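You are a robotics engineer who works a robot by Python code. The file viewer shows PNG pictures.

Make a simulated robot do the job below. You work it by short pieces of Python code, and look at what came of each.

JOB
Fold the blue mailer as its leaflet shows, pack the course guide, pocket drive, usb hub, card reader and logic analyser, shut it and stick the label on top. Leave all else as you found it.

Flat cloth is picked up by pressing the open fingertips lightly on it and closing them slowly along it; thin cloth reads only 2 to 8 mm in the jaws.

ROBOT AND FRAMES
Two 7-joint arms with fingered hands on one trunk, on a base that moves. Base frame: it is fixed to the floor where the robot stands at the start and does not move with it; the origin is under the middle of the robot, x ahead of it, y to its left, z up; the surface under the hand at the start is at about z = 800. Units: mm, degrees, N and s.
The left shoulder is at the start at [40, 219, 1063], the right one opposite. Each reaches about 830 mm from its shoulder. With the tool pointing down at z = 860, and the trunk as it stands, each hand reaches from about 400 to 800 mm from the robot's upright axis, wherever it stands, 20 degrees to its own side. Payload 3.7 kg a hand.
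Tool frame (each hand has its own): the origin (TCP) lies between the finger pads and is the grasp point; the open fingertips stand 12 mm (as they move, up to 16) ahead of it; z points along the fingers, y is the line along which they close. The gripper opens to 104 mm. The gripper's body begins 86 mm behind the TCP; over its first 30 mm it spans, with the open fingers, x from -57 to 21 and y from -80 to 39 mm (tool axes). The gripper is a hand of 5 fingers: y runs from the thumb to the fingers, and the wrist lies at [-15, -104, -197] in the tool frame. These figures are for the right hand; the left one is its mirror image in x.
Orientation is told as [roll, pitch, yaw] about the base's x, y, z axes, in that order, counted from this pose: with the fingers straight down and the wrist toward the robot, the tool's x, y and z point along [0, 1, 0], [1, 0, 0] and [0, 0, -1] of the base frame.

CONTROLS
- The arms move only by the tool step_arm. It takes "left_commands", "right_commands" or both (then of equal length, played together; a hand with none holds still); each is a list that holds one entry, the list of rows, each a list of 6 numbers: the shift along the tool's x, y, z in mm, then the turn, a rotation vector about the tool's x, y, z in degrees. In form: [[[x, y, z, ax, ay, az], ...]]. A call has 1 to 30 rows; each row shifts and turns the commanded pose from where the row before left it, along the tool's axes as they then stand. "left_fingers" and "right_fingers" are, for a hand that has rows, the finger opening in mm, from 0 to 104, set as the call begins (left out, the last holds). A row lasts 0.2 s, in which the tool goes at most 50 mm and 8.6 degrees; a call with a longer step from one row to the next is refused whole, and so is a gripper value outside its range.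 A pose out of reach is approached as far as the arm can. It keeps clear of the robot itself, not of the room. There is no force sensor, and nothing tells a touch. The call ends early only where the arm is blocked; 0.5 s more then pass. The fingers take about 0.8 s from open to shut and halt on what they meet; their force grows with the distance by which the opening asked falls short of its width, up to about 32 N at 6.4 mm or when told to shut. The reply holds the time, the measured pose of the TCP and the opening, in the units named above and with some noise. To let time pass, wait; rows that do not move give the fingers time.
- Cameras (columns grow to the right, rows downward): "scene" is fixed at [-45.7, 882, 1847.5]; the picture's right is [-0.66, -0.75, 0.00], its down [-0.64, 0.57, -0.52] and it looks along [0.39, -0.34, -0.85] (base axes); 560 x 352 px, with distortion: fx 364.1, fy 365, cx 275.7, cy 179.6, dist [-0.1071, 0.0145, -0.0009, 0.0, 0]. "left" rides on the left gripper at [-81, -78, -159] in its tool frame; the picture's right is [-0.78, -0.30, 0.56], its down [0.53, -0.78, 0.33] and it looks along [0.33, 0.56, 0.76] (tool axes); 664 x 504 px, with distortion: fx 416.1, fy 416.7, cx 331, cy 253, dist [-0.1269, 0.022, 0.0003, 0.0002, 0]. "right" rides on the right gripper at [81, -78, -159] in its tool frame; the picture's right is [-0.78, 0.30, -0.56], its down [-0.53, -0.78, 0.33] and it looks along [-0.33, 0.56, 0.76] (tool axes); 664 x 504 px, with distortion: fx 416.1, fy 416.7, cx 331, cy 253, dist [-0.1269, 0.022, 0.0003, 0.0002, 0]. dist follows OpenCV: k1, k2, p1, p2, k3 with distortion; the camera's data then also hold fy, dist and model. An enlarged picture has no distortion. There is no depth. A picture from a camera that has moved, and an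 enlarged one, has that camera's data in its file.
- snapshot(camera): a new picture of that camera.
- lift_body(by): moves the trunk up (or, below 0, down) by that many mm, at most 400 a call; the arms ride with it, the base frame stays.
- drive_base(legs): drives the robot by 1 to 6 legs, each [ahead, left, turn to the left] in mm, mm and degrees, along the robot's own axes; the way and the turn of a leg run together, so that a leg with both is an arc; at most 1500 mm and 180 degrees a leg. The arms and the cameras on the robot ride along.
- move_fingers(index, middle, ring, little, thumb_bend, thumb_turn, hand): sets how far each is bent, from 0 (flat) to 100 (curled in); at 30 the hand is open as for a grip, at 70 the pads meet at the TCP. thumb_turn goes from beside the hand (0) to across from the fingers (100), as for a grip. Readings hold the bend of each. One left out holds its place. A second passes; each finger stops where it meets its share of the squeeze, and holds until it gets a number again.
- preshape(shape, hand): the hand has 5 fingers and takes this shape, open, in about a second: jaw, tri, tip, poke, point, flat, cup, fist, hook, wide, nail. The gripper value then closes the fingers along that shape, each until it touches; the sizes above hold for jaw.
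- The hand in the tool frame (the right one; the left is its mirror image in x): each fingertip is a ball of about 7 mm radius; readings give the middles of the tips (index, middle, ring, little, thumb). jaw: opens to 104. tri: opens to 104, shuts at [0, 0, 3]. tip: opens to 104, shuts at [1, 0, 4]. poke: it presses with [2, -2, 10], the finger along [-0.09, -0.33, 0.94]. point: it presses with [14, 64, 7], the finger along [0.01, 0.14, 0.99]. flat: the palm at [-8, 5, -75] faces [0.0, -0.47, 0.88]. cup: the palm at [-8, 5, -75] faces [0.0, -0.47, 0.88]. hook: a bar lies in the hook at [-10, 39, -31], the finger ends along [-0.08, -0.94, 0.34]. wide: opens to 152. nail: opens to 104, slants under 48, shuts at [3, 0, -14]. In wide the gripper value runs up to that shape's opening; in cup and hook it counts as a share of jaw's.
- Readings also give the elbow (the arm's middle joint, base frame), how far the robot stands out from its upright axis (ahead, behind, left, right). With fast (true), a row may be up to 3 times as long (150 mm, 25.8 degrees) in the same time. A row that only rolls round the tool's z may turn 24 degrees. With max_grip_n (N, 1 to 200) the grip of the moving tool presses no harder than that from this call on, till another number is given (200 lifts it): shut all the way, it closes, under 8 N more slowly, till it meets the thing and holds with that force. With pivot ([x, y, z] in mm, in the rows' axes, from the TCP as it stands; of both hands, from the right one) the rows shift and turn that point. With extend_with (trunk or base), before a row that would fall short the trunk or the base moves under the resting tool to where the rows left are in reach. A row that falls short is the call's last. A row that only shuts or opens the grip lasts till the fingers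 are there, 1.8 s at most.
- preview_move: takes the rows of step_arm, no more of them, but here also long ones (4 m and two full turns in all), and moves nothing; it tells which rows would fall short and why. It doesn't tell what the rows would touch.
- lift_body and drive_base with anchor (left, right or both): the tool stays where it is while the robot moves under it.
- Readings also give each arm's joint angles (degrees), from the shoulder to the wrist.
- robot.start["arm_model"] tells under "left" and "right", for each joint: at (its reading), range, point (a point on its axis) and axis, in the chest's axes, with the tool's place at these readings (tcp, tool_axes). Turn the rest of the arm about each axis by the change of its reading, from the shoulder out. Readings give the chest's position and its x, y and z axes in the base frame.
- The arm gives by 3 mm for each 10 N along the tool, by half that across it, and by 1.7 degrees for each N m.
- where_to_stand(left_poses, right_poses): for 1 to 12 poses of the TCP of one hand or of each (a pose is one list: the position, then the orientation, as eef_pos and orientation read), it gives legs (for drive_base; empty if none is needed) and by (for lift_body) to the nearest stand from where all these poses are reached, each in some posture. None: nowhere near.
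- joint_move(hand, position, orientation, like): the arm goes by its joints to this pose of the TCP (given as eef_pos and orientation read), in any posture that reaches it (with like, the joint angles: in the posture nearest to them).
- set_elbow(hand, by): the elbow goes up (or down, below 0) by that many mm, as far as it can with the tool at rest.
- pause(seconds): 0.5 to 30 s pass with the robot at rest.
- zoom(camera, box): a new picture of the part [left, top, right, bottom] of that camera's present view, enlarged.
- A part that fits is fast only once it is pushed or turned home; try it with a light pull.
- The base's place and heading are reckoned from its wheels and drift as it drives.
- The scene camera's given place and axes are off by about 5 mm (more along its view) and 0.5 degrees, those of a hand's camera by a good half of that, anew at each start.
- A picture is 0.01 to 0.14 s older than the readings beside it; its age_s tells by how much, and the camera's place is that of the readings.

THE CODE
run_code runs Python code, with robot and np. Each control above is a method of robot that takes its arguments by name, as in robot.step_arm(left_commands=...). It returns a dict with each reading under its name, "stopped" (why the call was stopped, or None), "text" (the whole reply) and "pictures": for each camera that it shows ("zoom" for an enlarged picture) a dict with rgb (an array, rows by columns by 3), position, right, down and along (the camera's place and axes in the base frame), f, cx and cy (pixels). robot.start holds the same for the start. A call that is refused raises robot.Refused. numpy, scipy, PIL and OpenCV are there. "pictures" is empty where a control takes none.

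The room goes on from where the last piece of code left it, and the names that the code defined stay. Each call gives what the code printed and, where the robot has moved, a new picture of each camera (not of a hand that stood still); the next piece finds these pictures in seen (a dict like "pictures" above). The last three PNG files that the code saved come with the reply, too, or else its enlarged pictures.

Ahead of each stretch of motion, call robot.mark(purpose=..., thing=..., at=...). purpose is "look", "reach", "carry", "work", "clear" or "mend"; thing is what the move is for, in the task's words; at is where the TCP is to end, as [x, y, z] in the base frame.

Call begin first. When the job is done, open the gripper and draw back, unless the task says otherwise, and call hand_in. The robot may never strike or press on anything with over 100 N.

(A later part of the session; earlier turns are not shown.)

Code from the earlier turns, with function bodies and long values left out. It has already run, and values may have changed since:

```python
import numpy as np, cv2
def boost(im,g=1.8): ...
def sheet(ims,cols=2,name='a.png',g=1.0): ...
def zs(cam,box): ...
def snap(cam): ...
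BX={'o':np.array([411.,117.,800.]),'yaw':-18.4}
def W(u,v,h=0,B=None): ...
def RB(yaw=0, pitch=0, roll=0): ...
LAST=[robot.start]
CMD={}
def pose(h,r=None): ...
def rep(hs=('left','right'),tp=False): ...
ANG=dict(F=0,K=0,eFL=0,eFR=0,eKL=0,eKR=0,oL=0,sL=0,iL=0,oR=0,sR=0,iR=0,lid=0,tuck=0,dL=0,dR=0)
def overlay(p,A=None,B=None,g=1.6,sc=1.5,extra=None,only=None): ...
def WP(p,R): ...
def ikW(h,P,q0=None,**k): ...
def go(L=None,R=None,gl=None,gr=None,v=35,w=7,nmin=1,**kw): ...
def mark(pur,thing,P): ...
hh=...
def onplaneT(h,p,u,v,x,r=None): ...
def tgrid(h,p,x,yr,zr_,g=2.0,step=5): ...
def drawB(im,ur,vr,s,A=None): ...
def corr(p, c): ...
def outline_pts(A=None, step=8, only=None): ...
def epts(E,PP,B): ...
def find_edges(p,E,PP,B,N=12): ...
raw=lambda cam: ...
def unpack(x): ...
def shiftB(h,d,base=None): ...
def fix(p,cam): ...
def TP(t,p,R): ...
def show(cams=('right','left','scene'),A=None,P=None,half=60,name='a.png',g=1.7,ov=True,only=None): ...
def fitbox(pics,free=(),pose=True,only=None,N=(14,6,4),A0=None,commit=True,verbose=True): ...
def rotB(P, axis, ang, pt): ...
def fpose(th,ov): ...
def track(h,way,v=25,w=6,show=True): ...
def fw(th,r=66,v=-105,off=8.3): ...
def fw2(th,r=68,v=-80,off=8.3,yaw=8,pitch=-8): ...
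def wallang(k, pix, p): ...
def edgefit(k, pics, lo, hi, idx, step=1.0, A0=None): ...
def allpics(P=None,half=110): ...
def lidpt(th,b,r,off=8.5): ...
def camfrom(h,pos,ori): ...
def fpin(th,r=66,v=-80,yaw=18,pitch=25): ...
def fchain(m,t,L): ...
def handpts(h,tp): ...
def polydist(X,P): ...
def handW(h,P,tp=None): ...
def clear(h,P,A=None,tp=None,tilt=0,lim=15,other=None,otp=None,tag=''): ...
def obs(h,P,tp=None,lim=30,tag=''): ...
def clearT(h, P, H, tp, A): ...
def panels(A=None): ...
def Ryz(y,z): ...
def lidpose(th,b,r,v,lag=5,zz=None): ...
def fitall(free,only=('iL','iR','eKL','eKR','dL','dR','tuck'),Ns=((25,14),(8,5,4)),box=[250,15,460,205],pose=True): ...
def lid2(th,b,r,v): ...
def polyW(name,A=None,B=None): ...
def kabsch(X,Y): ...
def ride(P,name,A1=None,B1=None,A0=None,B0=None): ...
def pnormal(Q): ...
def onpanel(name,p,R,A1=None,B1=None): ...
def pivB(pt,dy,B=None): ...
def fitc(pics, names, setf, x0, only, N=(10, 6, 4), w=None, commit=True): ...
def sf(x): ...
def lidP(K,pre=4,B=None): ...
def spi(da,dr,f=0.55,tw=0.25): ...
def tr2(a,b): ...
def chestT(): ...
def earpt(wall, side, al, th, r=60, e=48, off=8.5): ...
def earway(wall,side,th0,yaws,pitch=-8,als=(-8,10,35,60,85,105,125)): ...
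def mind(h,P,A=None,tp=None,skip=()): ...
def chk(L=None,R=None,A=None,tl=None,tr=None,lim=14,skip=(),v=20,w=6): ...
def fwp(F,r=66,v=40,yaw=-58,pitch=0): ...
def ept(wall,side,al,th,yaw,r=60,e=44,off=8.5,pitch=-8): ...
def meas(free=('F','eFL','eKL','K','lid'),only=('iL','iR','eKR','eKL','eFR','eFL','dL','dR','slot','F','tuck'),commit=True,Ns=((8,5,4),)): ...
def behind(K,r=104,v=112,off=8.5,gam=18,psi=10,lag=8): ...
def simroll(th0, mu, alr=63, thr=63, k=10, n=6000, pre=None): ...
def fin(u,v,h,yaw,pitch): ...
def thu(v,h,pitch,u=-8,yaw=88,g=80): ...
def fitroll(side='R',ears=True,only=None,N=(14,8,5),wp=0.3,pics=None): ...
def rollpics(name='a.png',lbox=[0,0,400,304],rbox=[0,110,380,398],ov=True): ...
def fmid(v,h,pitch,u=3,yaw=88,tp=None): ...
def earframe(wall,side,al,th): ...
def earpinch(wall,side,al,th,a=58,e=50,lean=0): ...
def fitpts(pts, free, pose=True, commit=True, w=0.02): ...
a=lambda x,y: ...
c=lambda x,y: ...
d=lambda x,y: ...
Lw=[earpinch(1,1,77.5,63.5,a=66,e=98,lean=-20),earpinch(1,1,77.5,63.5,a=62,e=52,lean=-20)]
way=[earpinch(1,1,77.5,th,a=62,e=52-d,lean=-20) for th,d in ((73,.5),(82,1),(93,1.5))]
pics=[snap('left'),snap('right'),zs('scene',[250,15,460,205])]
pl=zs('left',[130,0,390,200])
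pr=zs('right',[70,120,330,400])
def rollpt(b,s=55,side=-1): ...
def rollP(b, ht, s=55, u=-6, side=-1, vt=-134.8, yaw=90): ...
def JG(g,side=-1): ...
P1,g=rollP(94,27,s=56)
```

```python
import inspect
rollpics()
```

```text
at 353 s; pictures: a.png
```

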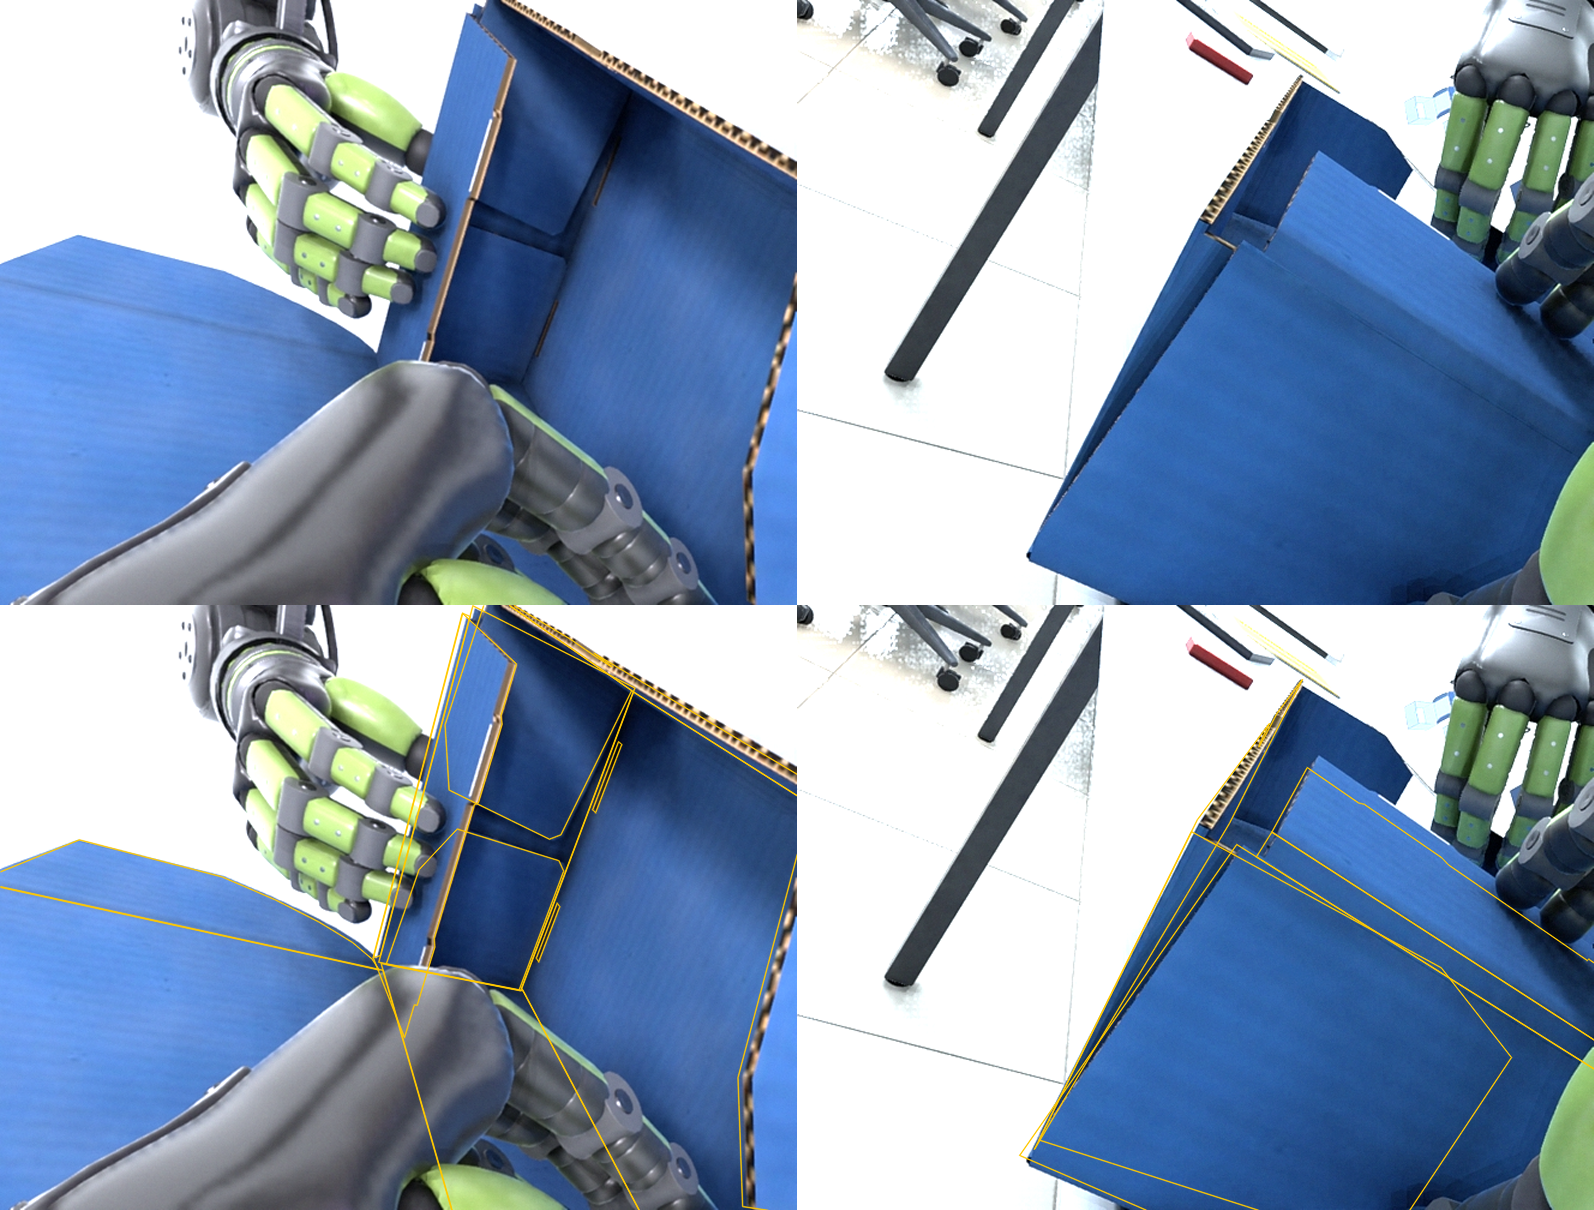

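```python
rep(tp=True)
for b,ht in[(115,52),(140,48),(160,38),(178,28)]:
    P,g=rollP(b,ht); A={'sR':b/2,'iR':b/2}
    print(b,round(g,1)); clear('right',P,A,JG(g),lim=12,other=CMD['left']); obs('right',P,JG(g))
```

```text
t 353.2 stopped None chest [-140.3, 263.4, 1214.5]
left B [ 19.1 129.8  55.2] err [2.  0.9 3.2] 0.4 gap 0.1 q [ 32  34 -32  92  74 -72 -82] elbow [167 575 996]
   tipsB [[14.2, 127.0, 48.9], [27.3, 124.6, 54.1], [42.2, 122.3, 65.2], [52.7, 120.3, 83.0], [23.0, 138.1, 53.9]] 
   tipsT [[-6.3, 3.9, 4.1], [8.0, 3.3, 4.6], [26.2, 2.2, 0.2], [43.0, 1.7, -12.0], [1.3, -8.9, 2.0]] [71.0, 71.0, 71.0, 72.0, 68.0, 100.0]
right B [  -6.7 -102.2   60.2] err [-0.7  0.  -0.5] 0.2 gap 79.7 q [ 32  25 -28  66 114 -78 -91] elbow [ -56 -130  974]
   tipsB [[-12.8, -64.4, 87.9], [4.7, -64.5, 88.2], [21.3, -66.3, 92.1], [36.5, -74.8, 103.1], [-7.0, -135.7, 26.5]] 
   tipsT [[6.3, 46.6, 4.2], [-11.2, 46.8, 4.0], [-27.8, 48.1, -0.1], [-43.0, 49.1, -13.9], [0.1, -47.5, 3.0]] [39.0, 39.0, 39.0, 39.0, 39.0, 99.0]
115 55.0
 right [-6, -102, 64] eFR:thumbtip 6; eKR:thumbtip 9; oR:thumbtip 1; iR:middletip -0
    q [44, 32, -48, 81, 95, -69, -65] e 0 elb [-30, -169, 1024] 
140 42.2
 right [-6, -106, 50] eFR:thumbtip 6; eKR:thumbtip 9; oR:thumbtip 1; iR:indextip -0
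    q [55, 32, -65, 83, 87, -68, -53] e 0 elb [-1, -177, 1060] 
160 27.6
 right [-6, -113, 39] eFR:thumbtip 5; eKR:thumbtip 9; oR:thumbtip 1; iR:indextip -0
    q [57, 31, -69, 82, 84, -68, -50] e 0 elb [6, -175, 1066] 
178 11.1
 right [-6, -122, 31] eFR:indextip 3; eKR:middletip 3; oR:thumbtip 1; iR:indextip -0
    q [54, 32, -66, 81, 85, -68, -54] e 0 elb [-5, -177, 1057]
at 353 s; pictures: none, as the robot has not moved
```

```python
P1,g1=rollP(115,52); P2,g2=rollP(140,48)
mark('work','blue mailer right inner wall',P2)
go(R=[P1],gr=g1,v=12,w=5); rep(('right',),tp=True)
e=np.linalg.norm(pose('right')[0]-CMD['right'][0]); eL=np.linalg.norm(pose('left')[0]-CMD['left'][0]); print(e,eL)
if e<2.5:
    go(R=[P2],gr=g2,v=10,w=5); rep(tp=True); ANG.update(sR=70,iR=70)
else: ANG.update(sR=57,iR=57)
rollpics()
```

```text
t 355.6 stopped None chest [-138.8, 262.8, 1214.8]
right B [  -8.  -102.2   64.4] err [-2.  -0.3  0.9] 0.5 gap 53.8 q [ 41  31 -43  82  91 -72 -64] elbow [ -37 -160 1012]
   tipsB [[-14.0, -66.7, 67.5], [2.5, -66.2, 68.0], [18.7, -65.3, 72.9], [34.4, -73.1, 83.7], [-7.8, -132.8, 54.1]] 
   tipsT [[6.2, 35.2, 5.1], [-10.3, 35.9, 4.7], [-26.5, 38.0, 0.2], [-42.3, 33.0, -12.0], [-0.5, -32.2, 3.0]] [48.0, 47.0, 47.0, 52.0, 51.0, 100.0]
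2.2534332716892136 3.4474229331086086
t 357.1 stopped None chest [-139.6, 263.6, 1216.1]
left B [ 18.6 130.2  53.5] err [1.4 1.2 1.5] 0.3 gap 0.0 q [ 32  34 -32  92  74 -72 -82] elbow [166 568 995]
   tipsB [[13.7, 128.9, 48.9], [31.3, 125.2, 56.1], [43.4, 121.8, 64.7], [52.2, 120.6, 81.3], [22.5, 138.4, 52.2]] 
   tipsT [[-5.9, 2.3, 2.5], [13.4, 2.0, 2.9], [28.4, 2.6, -0.1], [43.0, 1.7, -12.0], [1.3, -8.9, 2.0]] [71.0, 71.0, 71.0, 72.0, 68.0, 100.0]
right B [  -7.6 -105.9   51.5] err [-1.6  0.5  1. ] 0.2 gap 41.0 q [ 47  29 -51  84  78 -76 -53] elbow [ -10 -157 1029]
   tipsB [[-13.6, -78.1, 46.4], [3.3, -77.1, 47.1], [19.9, -71.0, 50.2], [35.8, -79.5, 63.0], [-7.7, -130.8, 49.2]] 
   tipsT [[6.0, 28.0, 3.9], [-10.9, 29.0, 3.2], [-27.5, 34.9, -0.2], [-43.4, 25.9, -12.6], [0.1, -24.8, 3.4]] [53.0, 53.0, 49.0, 57.0, 56.0, 100.0]
at 357 s; pictures: scene, right, a.png
```

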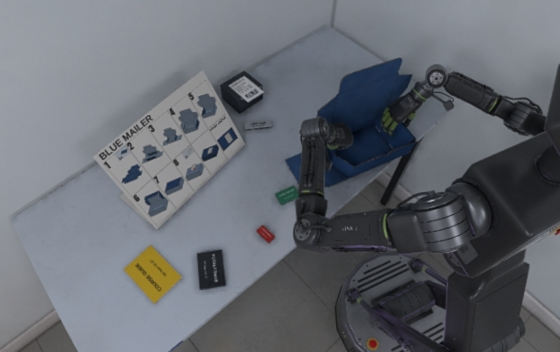

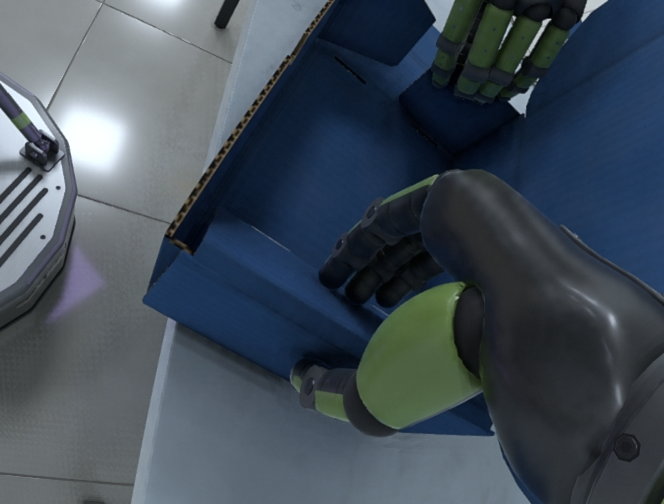

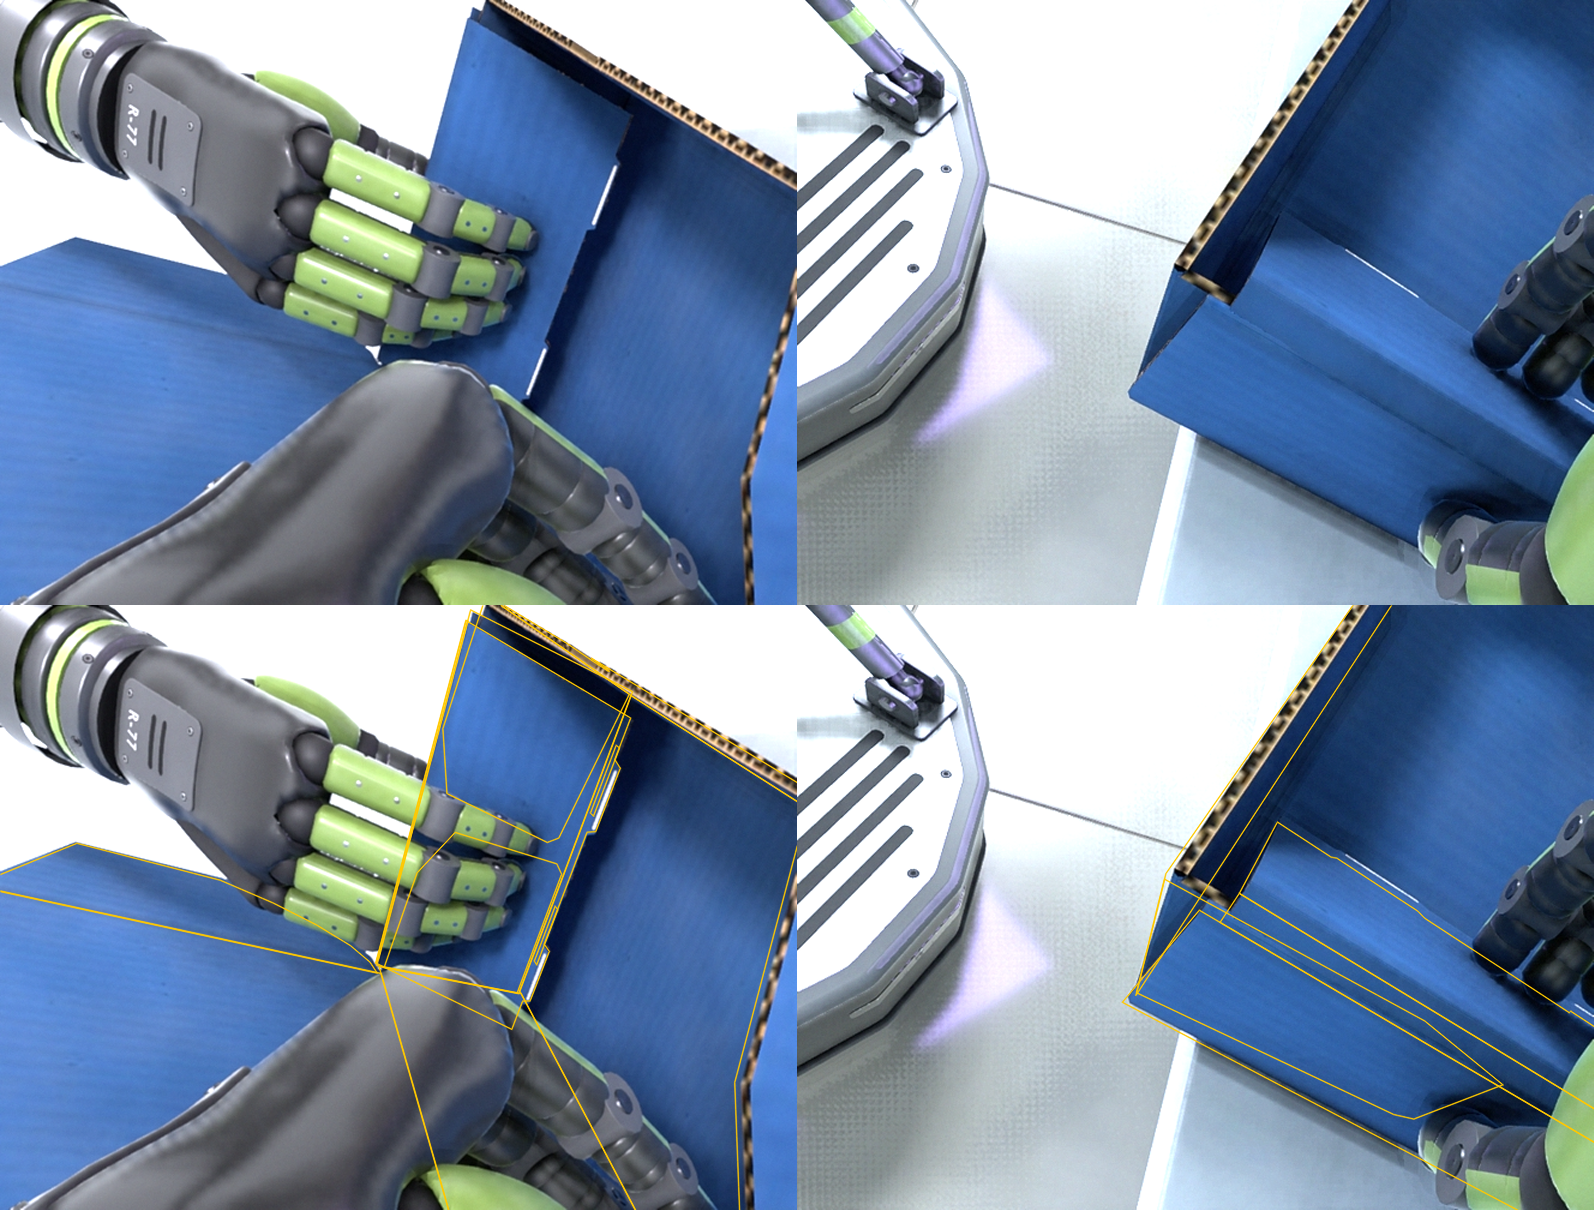

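```python
P1,g1=rollP(160,38); P2,g2=rollP(178,28)
mark('work','blue mailer right inner wall',P2)
go(R=[P1],gr=g1,v=10,w=5); rep(('right',),tp=True)
e=np.linalg.norm(pose('right')[0]-CMD['right'][0]); print(e)
if e<3:
    go(R=[P2],gr=12,v=8,w=5); rep(tp=True); ANG.update(sR=88,iR=88)
else: ANG.update(sR=80,iR=80)
rollpics()
```

```text
t 358.4 stopped None chest [-139.6, 263.5, 1216.1]
right B [  -7.  -114.1   41.2] err [-1.  -0.6  2.3] 0.4 gap 28.1 q [ 48  28 -54  83  75 -78 -51] elbow [  -6 -154 1034]
   tipsB [[-11.8, -96.7, 37.3], [4.9, -96.5, 36.8], [20.6, -87.5, 37.6], [36.2, -91.2, 50.6], [-8.4, -124.9, 41.8]] 
   tipsT [[4.9, 17.7, 1.6], [-11.8, 18.0, 2.0], [-27.5, 26.9, 0.0], [-43.1, 21.6, -12.4], [1.4, -10.8, 0.8]] [64.0, 63.0, 55.0, 61.0, 62.0, 100.0]
2.573666672235276
t 359.5 stopped None chest [-139.4, 265.9, 1215.2]
left B [ 20.3 133.1  53.4] err [3.1 4.2 1.4] 0.5 gap 0.7 q [ 32  34 -32  92  74 -72 -82] elbow [166 571 996]
   tipsB [[13.2, 130.9, 47.3], [29.0, 129.0, 53.9], [44.1, 127.0, 65.1], [53.9, 123.7, 81.2], [21.3, 142.0, 51.2]] 
   tipsT [[-8.3, 3.7, 3.1], [8.9, 2.1, 3.2], [27.2, 0.7, -1.2], [43.0, 1.7, -12.0], [-1.7, -8.9, 1.8]] [71.0, 71.0, 72.0, 72.0, 68.0, 100.0]
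right B [  -8.  -116.8   39.2] err [-2.   4.9  8.7] 0.7 gap 16.5 q [ 46  29 -52  83  77 -76 -54] elbow [ -16 -159 1028]
   tipsB [[-12.8, -103.6, 34.6], [3.0, -103.3, 35.2], [18.8, -98.9, 39.1], [34.3, -101.8, 51.2], [-9.6, -121.8, 39.8]] 
   tipsT [[4.8, 13.5, 3.5], [-11.0, 13.7, 3.0], [-26.9, 17.8, -1.1], [-42.5, 13.8, -12.7], [1.6, -5.0, -0.2]] [66.0, 66.0, 63.0, 67.0, 65.0, 100.0]
at 359 s; pictures: scene, right, a.png
```

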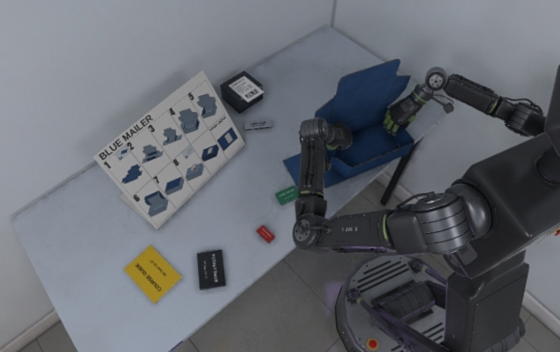

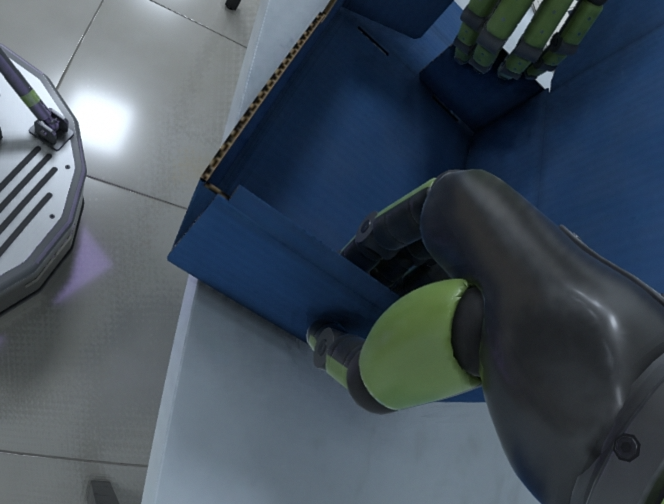

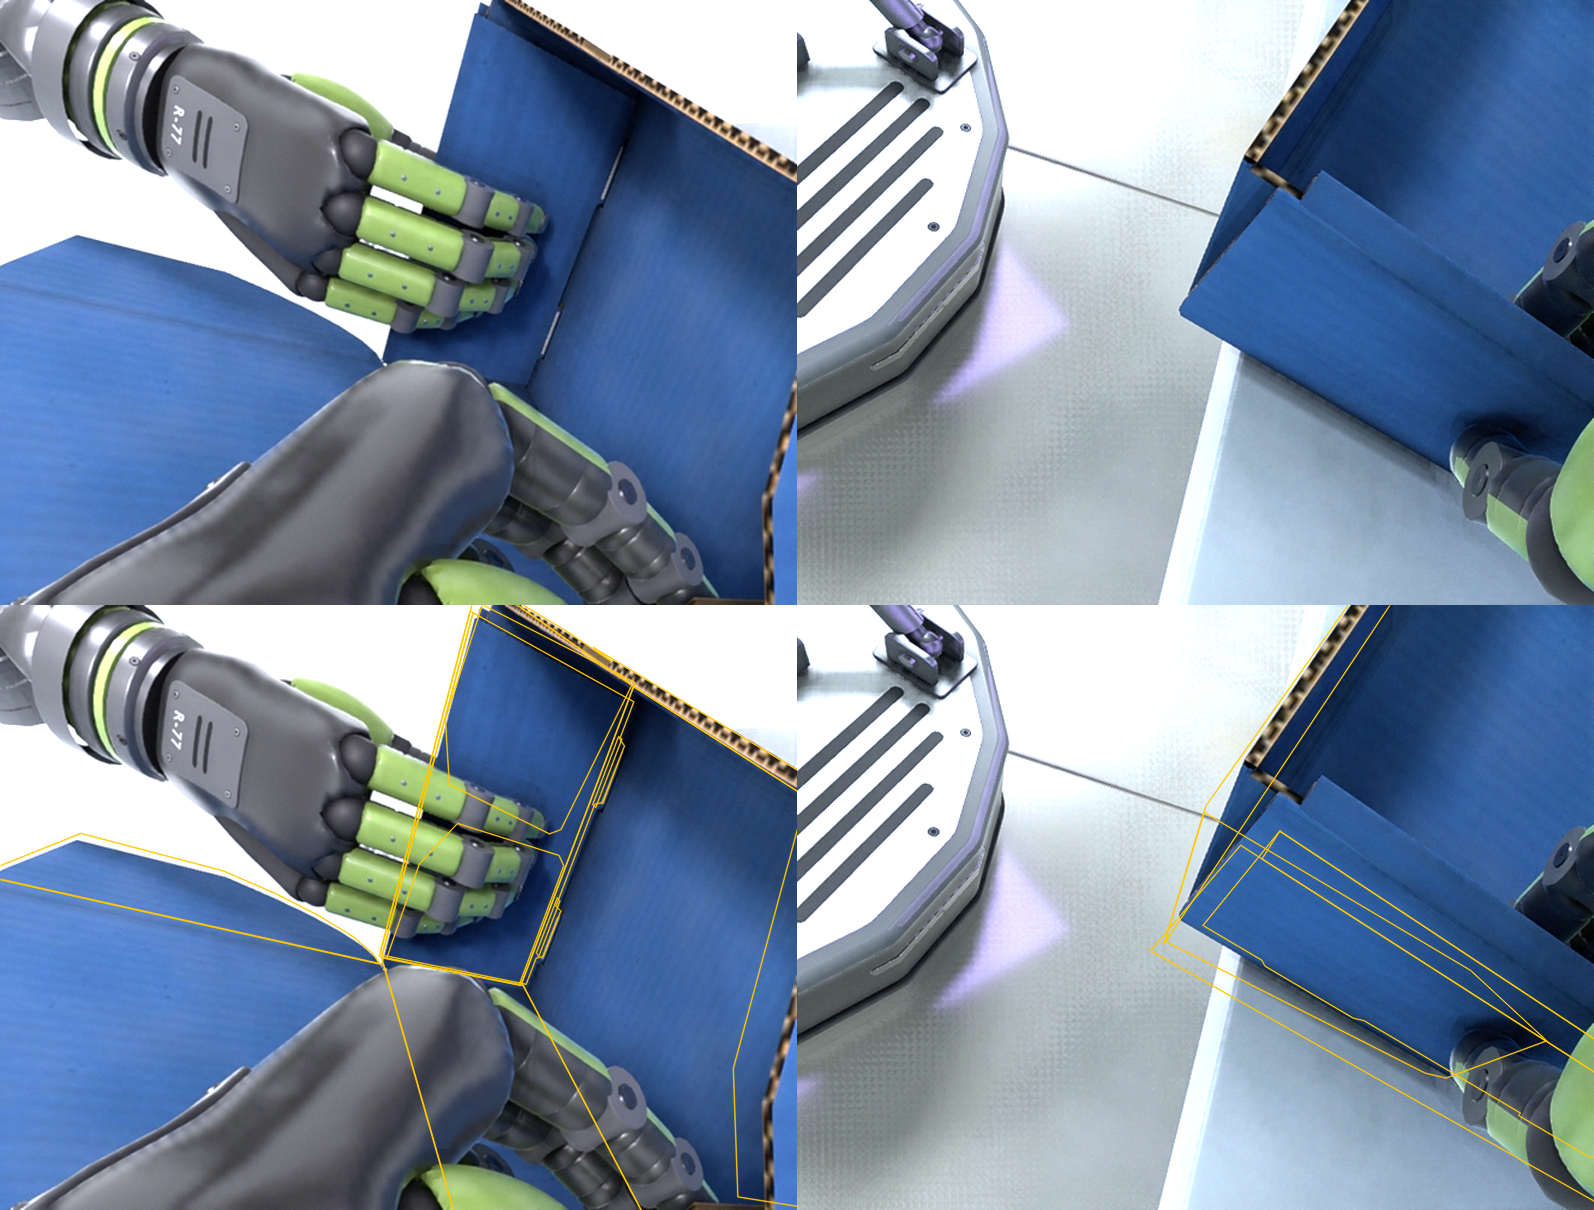

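```python
p1=zs('left',[245,55,355,139]); p2=zs('left',[225,125,335,209]); p3=zs('right',[150,150,290,256]); p4=zs('left',[200,0,320,91])
sheet([boost(p1['rgb'],2.6),boost(p2['rgb'],2.6),boost(p3['rgb'],2.6),boost(p4['rgb'],2.4)],2)
print(p1['rgb'].shape)
print(LAST[0]['text'][:1500])
```

```text
(504, 664, 3)
time_s: 359.5
left_eef_pos: [381.5, 250.2, 855.1]
left_orientation: [23.0, 0.5, -119.7]
left_finger_gap: 0.7
left_shape: jaw
left_bend: [71.0, 71.0, 72.0, 72.0, 68.0, 100.0]
left_fingertips: [[-8.3, 3.7, 3.1], [8.9, 2.1, 3.2], [27.2, 0.7, -1.2], [43.0, 1.7, -12.0], [-1.7, -8.9, 1.8]]
left_joint angles: [31.8, 33.9, -32.3, 92.0, 74.4, -72.4, -82.4]
left_elbow: [166.4, 570.6, 995.5]
right_eef_pos: [280.2, 20.0, 840.9]
right_orientation: [-0.6, 4.6, 72.9]
right_finger_gap: 16.5
right_shape: jaw
right_bend: [66.0, 66.0, 63.0, 67.0, 65.0, 100.0]
right_fingertips: [[4.8, 13.5, 3.5], [-11.0, 13.7, 3.0], [-26.9, 17.8, -1.1], [-42.5, 13.8, -12.7], [1.6, -5.0, -0.2]]
right_joint angles: [46.4, 29.2, -52.2, 83.1, 77.0, -75.8, -54.2]
right_elbow: [-15.7, -158.7, 1028.4]
right joints allow a turn about the tool's z of: [160.0, -130.0]
trunk travel left (down, up): [-452.0, 20.0]
robot x, y, heading: [-140.7, 264.0, -18.2]
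stands out: [543.0, 305.0, 466.0, 439.0]
chest position: [-139.4, 265.9, 1215.2]
chest axes: [[0.9493, -0.3145, -0.0005], [0.3145, 0.9493, -0.001], [0.0008, 0.0008, 1.0]]
at 359 s; pictures: a.png
```

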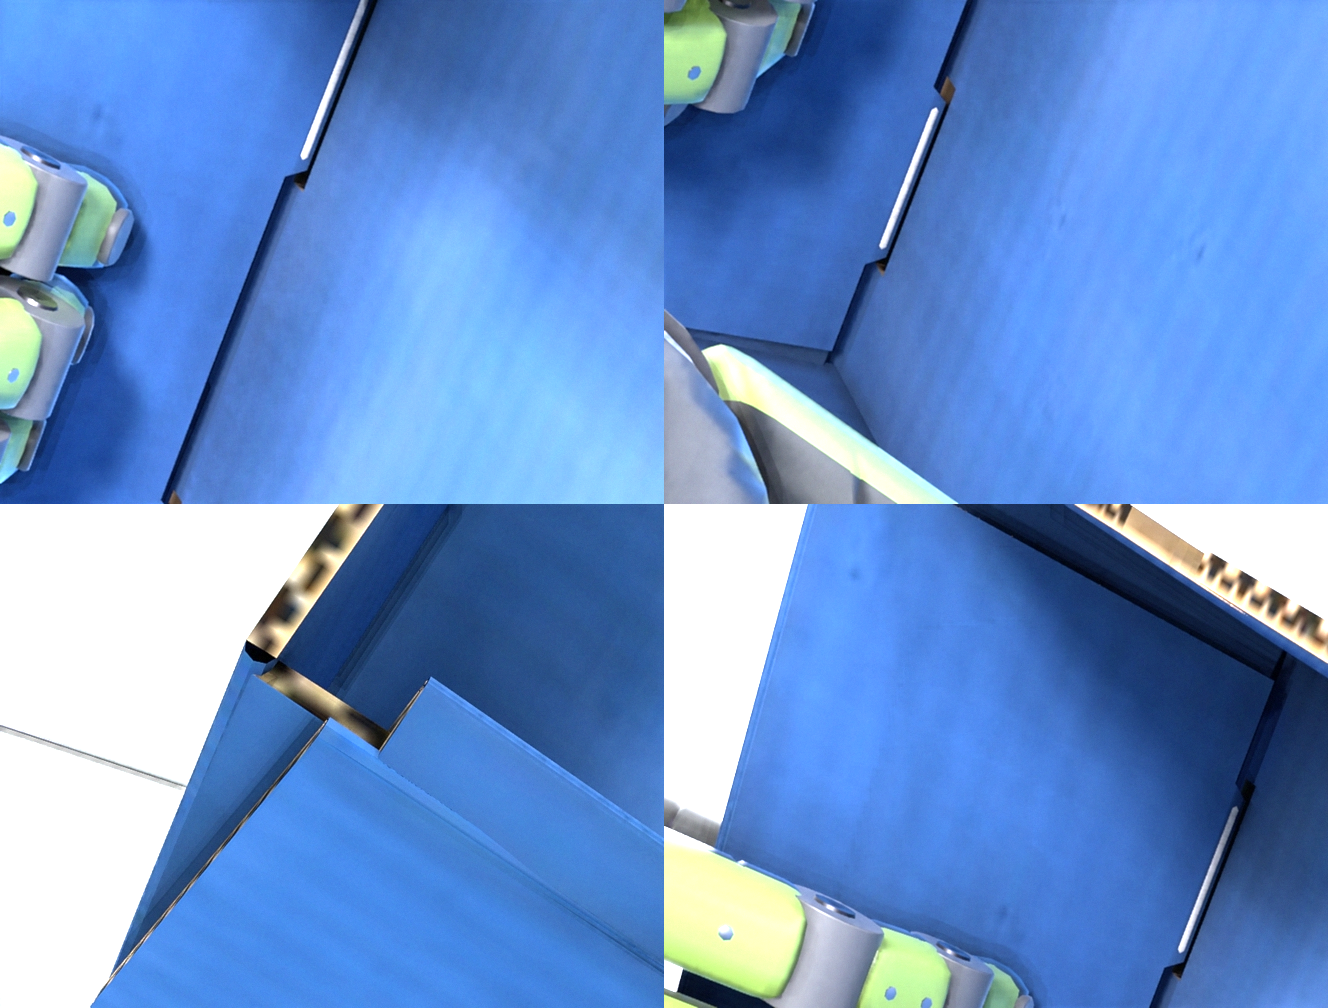

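```python
print([k for k in LAST[0].keys()])
P=WP((-7,-116,31),RB(90,2))
mark('work','blue mailer right inner wall',P)
r=go(R=[P],gr=0,v=5,w=3,nmin=4); rep(tp=True)
print(LAST[0]['text'][:200])
p1=zs('left',[255,45,365,129]); p2=zs('left',[225,125,335,209]); p3=zs('right',[150,150,290,256]); p4=zs('left',[200,0,320,91])
sheet([boost(p1['rgb'],2.6),boost(p2['rgb'],2.6),boost(p3['rgb'],2.6),boost(p4['rgb'],2.4)],2)
```

```text
['stopped', 'text', 'time_s', 'left_eef_pos', 'left_orientation', 'left_finger_gap', 'left_shape', 'left_bend', 'left_fingertips', 'left_joint angles', 'left_elbow', 'right_eef_pos', 'right_orientation', 'right_finger_gap', 'right_shape', 'right_bend', 'right_fingertips', 'right_joint angles', 'right_elbow', "right joints allow a turn about the tool's z of", 'trunk travel left (down, up)', 'robot x, y, heading', 'stands out', 'chest position', 'chest axes', 'pictures']
t 360.6 stopped None chest [-141.1, 264.3, 1216.1]
left B [ 18.7 131.   54.6] err [1.6 2.1 2.6] 0.5 gap 0.7 q [ 32  34 -32  92  74 -72 -82] elbow [168 569 996]
   tipsB [[11.7, 128.9, 48.5], [27.5, 127.0, 55.1], [43.4, 127.2, 66.1], [52.4, 121.7, 82.4], [19.8, 139.9, 52.4]] 
   tipsT [[-8.3, 3.7, 3.1], [8.9, 2.1, 3.2], [27.4, -1.6, -0.8], [43.0, 1.7, -12.0], [-1.7, -8.9, 1.8]] [71.0, 71.0, 72.0, 72.0, 68.0, 100.0]
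right B [  -8.2 -116.5   37.4] err [-1.2 -0.5  6.4] 0.4 gap 14.5 q [ 44  30 -49  81  82 -74 -60] elbow [ -22 -156 1021]
   tipsB [[-11.4, -103.5, 35.1], [1.7, -103.1, 35.6], [18.2, -102.6, 39.3], [35.3, -103.8, 51.4], [-8.1, -122.0, 37.3]] 
   tipsT [[3.1, 13.0, 2.7], [-10.0, 13.3, 2.2], [-26.5, 13.8, -1.5], [-43.6, 12.9, -13.6], [0.0, -5.5, -0.1]] [68.0, 67.0, 66.0, 67.0, 67.0, 100.0]
time_s: 360.6
left_eef_pos: [379.4, 248.7, 856.3]
left_orientation: [23.0, 0.5, -119.7]
left_finger_gap: 0.7
left_shape: jaw
left_bend: [71.0, 71.0, 72.0, 72.0, 68.0, 100.0]
left_fingertips: [[-8.3, 3
at 361 s; pictures: scene, right, a.png
```

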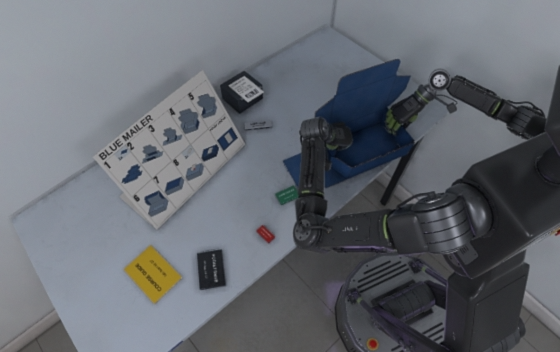

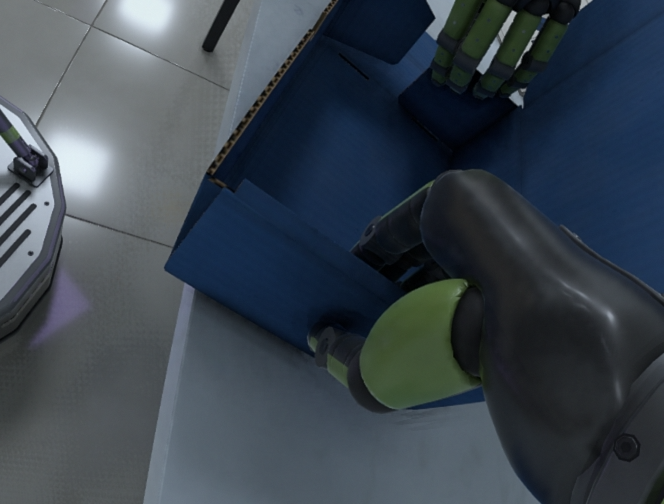

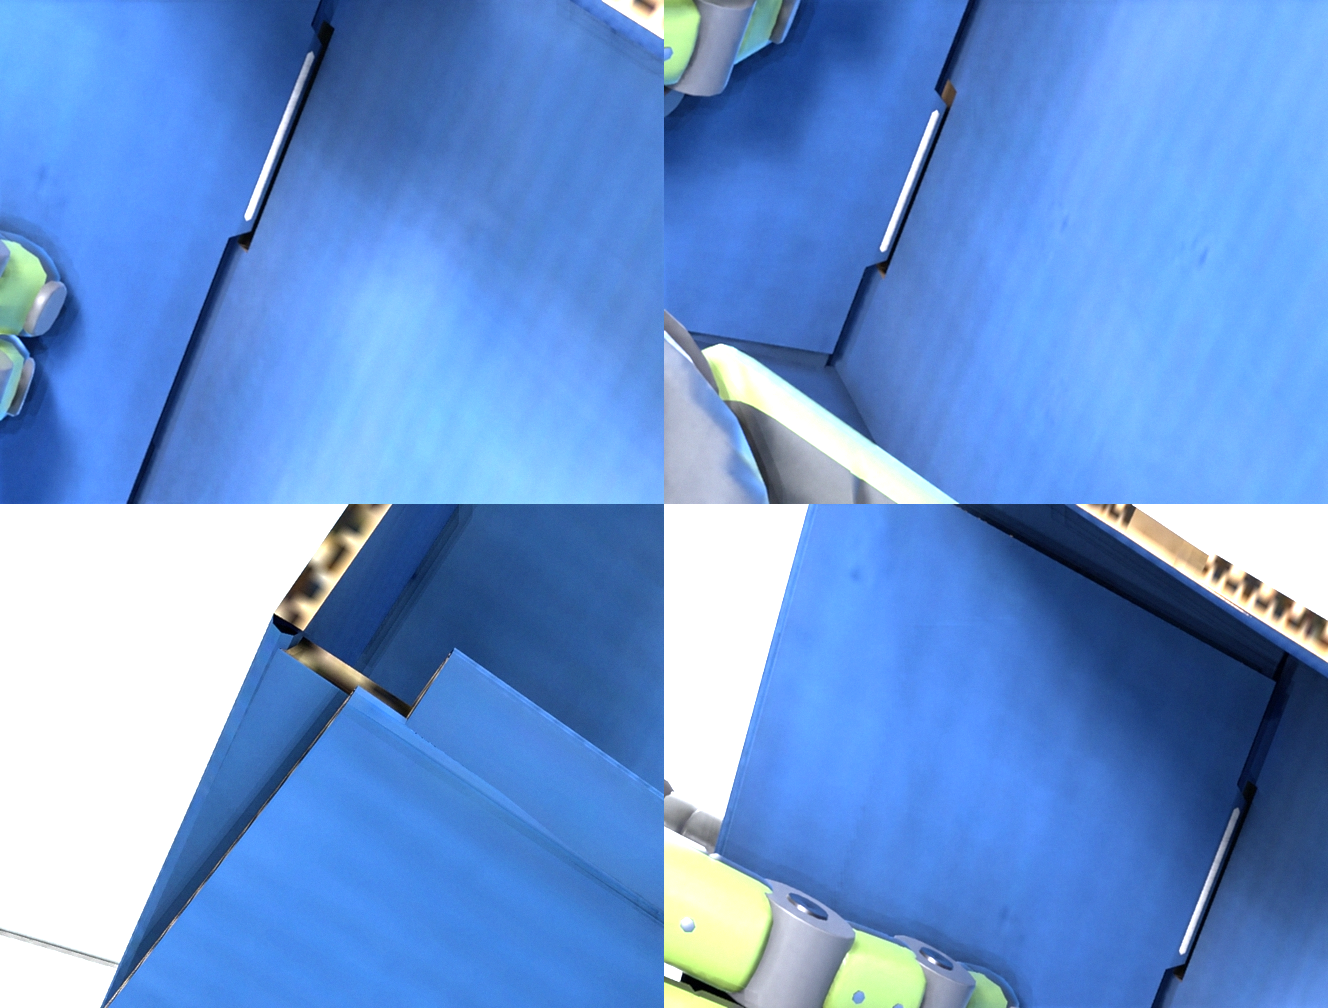

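```python
PP=panels()
for k in PP:
    print(k,PP[k].round(1).tolist() if k.startswith('slot') or k in('oR','F','eFR','iR','sR','base') else len(PP[k]))
pr=zs('right',[300,0,520,167]); pr2=zs('right',[130,150,330,302])
sheet([overlay(pr,g=2.6,sc=1.2),overlay(pr2,g=2.6,sc=1.2),overlay(p1,g=2.6,sc=1.2),overlay(p2,g=2.6,sc=1.2)],2)
```

```text
base [[-81.5, -125.6, 1.5], [81.5, -125.6, 1.5], [81.5, 125.6, 1.5], [-81.5, 125.6, 1.5]]
slotLF [[-25.8, 117.1, 1.5], [-59.5, 117.1, 1.5], [-59.5, 121.5, 1.5], [-25.8, 121.5, 1.5]]
slotLK [[25.8, 117.1, 1.5], [59.5, 117.1, 1.5], [59.5, 121.5, 1.5], [25.8, 121.5, 1.5]]
slotRF [[-25.8, -117.1, 1.5], [-59.5, -117.1, 1.5], [-59.5, -121.5, 1.5], [-25.8, -121.5, 1.5]]
slotRK [[25.8, -117.1, 1.5], [59.5, -117.1, 1.5], [59.5, -121.5, 1.5], [25.8, -121.5, 1.5]]
F [[-81.5, -122.5, 1.5], [-91.1, -122.5, 79.3], [-91.1, -10.9, 79.3], [-90.1, -6.9, 71.4], [-89.8, 0.0, 68.9], [-90.1, 6.9, 71.4], [-91.1, 10.9, 79.3], [-91.1, 122.5, 79.3], [-81.5, 122.5, 1.5]]
eFL 6
eFR [[-81.8, -122.5, 3.9], [-9.0, -121.2, 12.9], [-5.1, -121.2, 17.9], [-11.6, -121.2, 71.0], [-37.2, -121.6, 79.9], [-90.8, -122.5, 76.8]]
K 4
eKL 6
eKR 6
lid 4
tuck 10
dL 8
dR 8
oL 4
sL 4
iL 12
oR [[-83.3, -125.6, 1.5], [-83.3, -125.6, 80.4], [83.3, -125.6, 80.4], [83.3, -125.6, 1.5]]
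sR [[-79.4, -125.6, 80.4], [-79.4, -119.6, 80.6], [79.4, -119.6, 80.6], [79.4, -125.6, 80.4]]
iR [[-79.4, -119.6, 80.6], [-76.4, -114.3, 3.9], [-59.5, -114.3, 3.9], [-57.5, -114.0, 0.4], [-29.8, -114.0, 0.4], [-27.8, -114.3, 3.9], [27.8, -114.3, 3.9], [29.8, -114.0, 0.4], [57.5, -114.0, 0.4], [59.5, -114.3, 3.9], [76.4, -114.3, 3.9], [79.4, -119.6, 80.6]]
at 361 s; pictures: a.png
```

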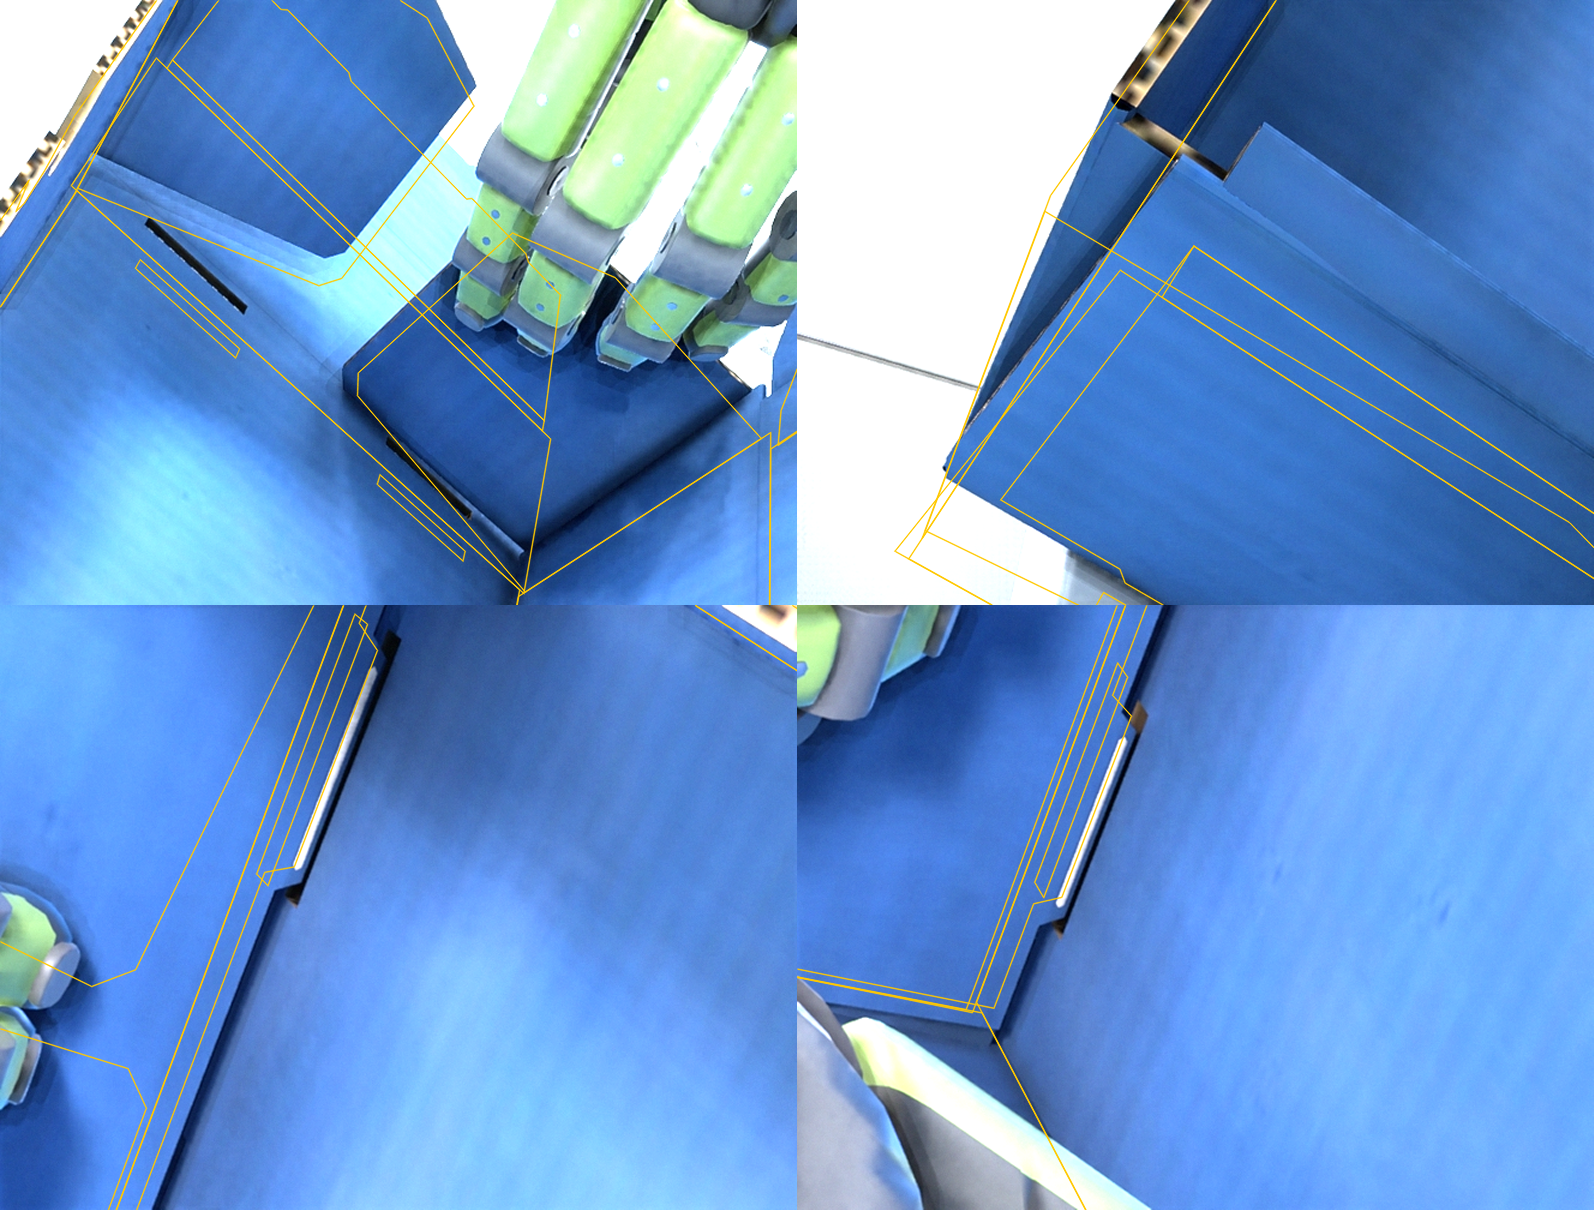

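```python
def s12(x,y,ox=0,oy=0): return ((x-ox+.5)/1.2-.5,(y-oy+.5)/1.2-.5)
pts=[(pr,'slotLF',1,s12(145,225)),(pr,'slotLF',0,s12(243,314)),(pr,'slotLK',0,s12(386,446)),(pr,'slotLK',1,s12(467,519)),
 (pr2,'oR',0,s12(946,476,797)),(pr2,'oR',1,s12(1182,156,797)),(pr2,'F',1,s12(1118,98,797)),(pr2,'iR',0,s12(1264,123,797)),
 (p1,'slotRF',1,s12(400,640,0,605)),(p1,'slotRF',0,s12(296,905,0,605)),(p2,'slotRK',0,s12(1147,712,797,605)),(p2,'slotRK',1,s12(1061,936,797,605))]
ANG.update(sR=60,iR=120)
fitpts(pts,['F','oR','sR'],commit=True); ANG['iR']=180-ANG['sR']; ANG['eKL']=87
rep(tp=True)
print(panels()['iR'][0].round(1))
```

```text
res mm [3.2 3.  2.6 2.1 1.6 0.2 0.3 0.3 1.4 1.8 2.  2. ] [324.7 142.5 -16.8] {'F': 83.5, 'oR': 90.7, 'sR': 52.7}
t 360.6 stopped None chest [-141.1, 264.3, 1216.1]
left B [ 21.7 117.5  54.6] err [1.6 2.1 2.6] 0.5 gap 0.7 q [ 32  34 -32  92  74 -72 -82] elbow [168 569 996]
   tipsB [[14.6, 115.4, 48.5], [30.4, 113.3, 55.1], [46.3, 113.4, 66.1], [55.3, 107.8, 82.4], [22.8, 126.4, 52.4]] 
   tipsT [[-8.3, 3.7, 3.1], [8.9, 2.1, 3.2], [27.4, -1.6, -0.8], [43.0, 1.7, -12.0], [-1.7, -8.9, 1.8]] [71.0, 71.0, 72.0, 72.0, 68.0, 100.0]
right B [  -7.4 -129.9   37.4] err [-1.2 -0.5  6.4] 0.4 gap 14.5 q [ 44  30 -49  81  82 -74 -60] elbow [ -22 -156 1021]
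   tipsB [[-10.5, -116.8, 35.1], [2.6, -116.5, 35.6], [19.1, -116.2, 39.3], [36.2, -117.5, 51.4], [-7.4, -135.4, 37.3]] 
   tipsT [[3.1, 13.0, 2.7], [-10.0, 13.3, 2.2], [-26.5, 13.8, -1.5], [-43.6, 12.9, -13.6], [0.0, -5.5, -0.1]] [68.0, 67.0, 66.0, 67.0, 67.0, 100.0]
[ -79.4 -119.8   83.9]
at 361 s; pictures: none, as the robot has not moved
```

```python
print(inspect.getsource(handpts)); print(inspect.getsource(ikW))
SHL=np.array([[-6,4.5,4],[11,4.5,4],[27,6,0],[42,8,-12],[0,-8.5,2.8]],float)
def hh(PL,tl,PR,tr):
    n1,X1,r1=handW('left',PL,tl); n2,X2,r2=handW('right',PR,tr); D=np.linalg.norm(X1[:,None]-X2[None],axis=2)-r1[:,None]-r2[None]; a,b=np.unravel_index(D.argmin(),D.shape); return round(D[a,b]),n1[a],n2[b]
PRn=pose('right')
for yaw in(0,-20,-40,-60,-90):
    for pitch in(0,15,30):
        for roll in(0,-15):
            P=TP((0,-8.5,2.8),(-62,-125,92),RB(yaw,pitch,roll))
            q,e,pts=ikW('left',P,LAST[0]['left_joint angles'])
            m=mind('left',P,None,SHL,skip=('oR','iR','eFR')); k=min(m,key=lambda k:m[k][0])
            print(yaw,pitch,roll,hh(P,SHL,PRn,None),k,round(m[k][0]),m[k][1],'q',q.round().astype(int).tolist(),round(e),pts[3].round().astype(int).tolist())
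```

```text
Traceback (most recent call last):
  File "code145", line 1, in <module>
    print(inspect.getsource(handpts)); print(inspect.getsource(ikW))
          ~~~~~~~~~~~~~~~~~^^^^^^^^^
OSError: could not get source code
at 361 s; pictures: none, as the robot has not moved
```

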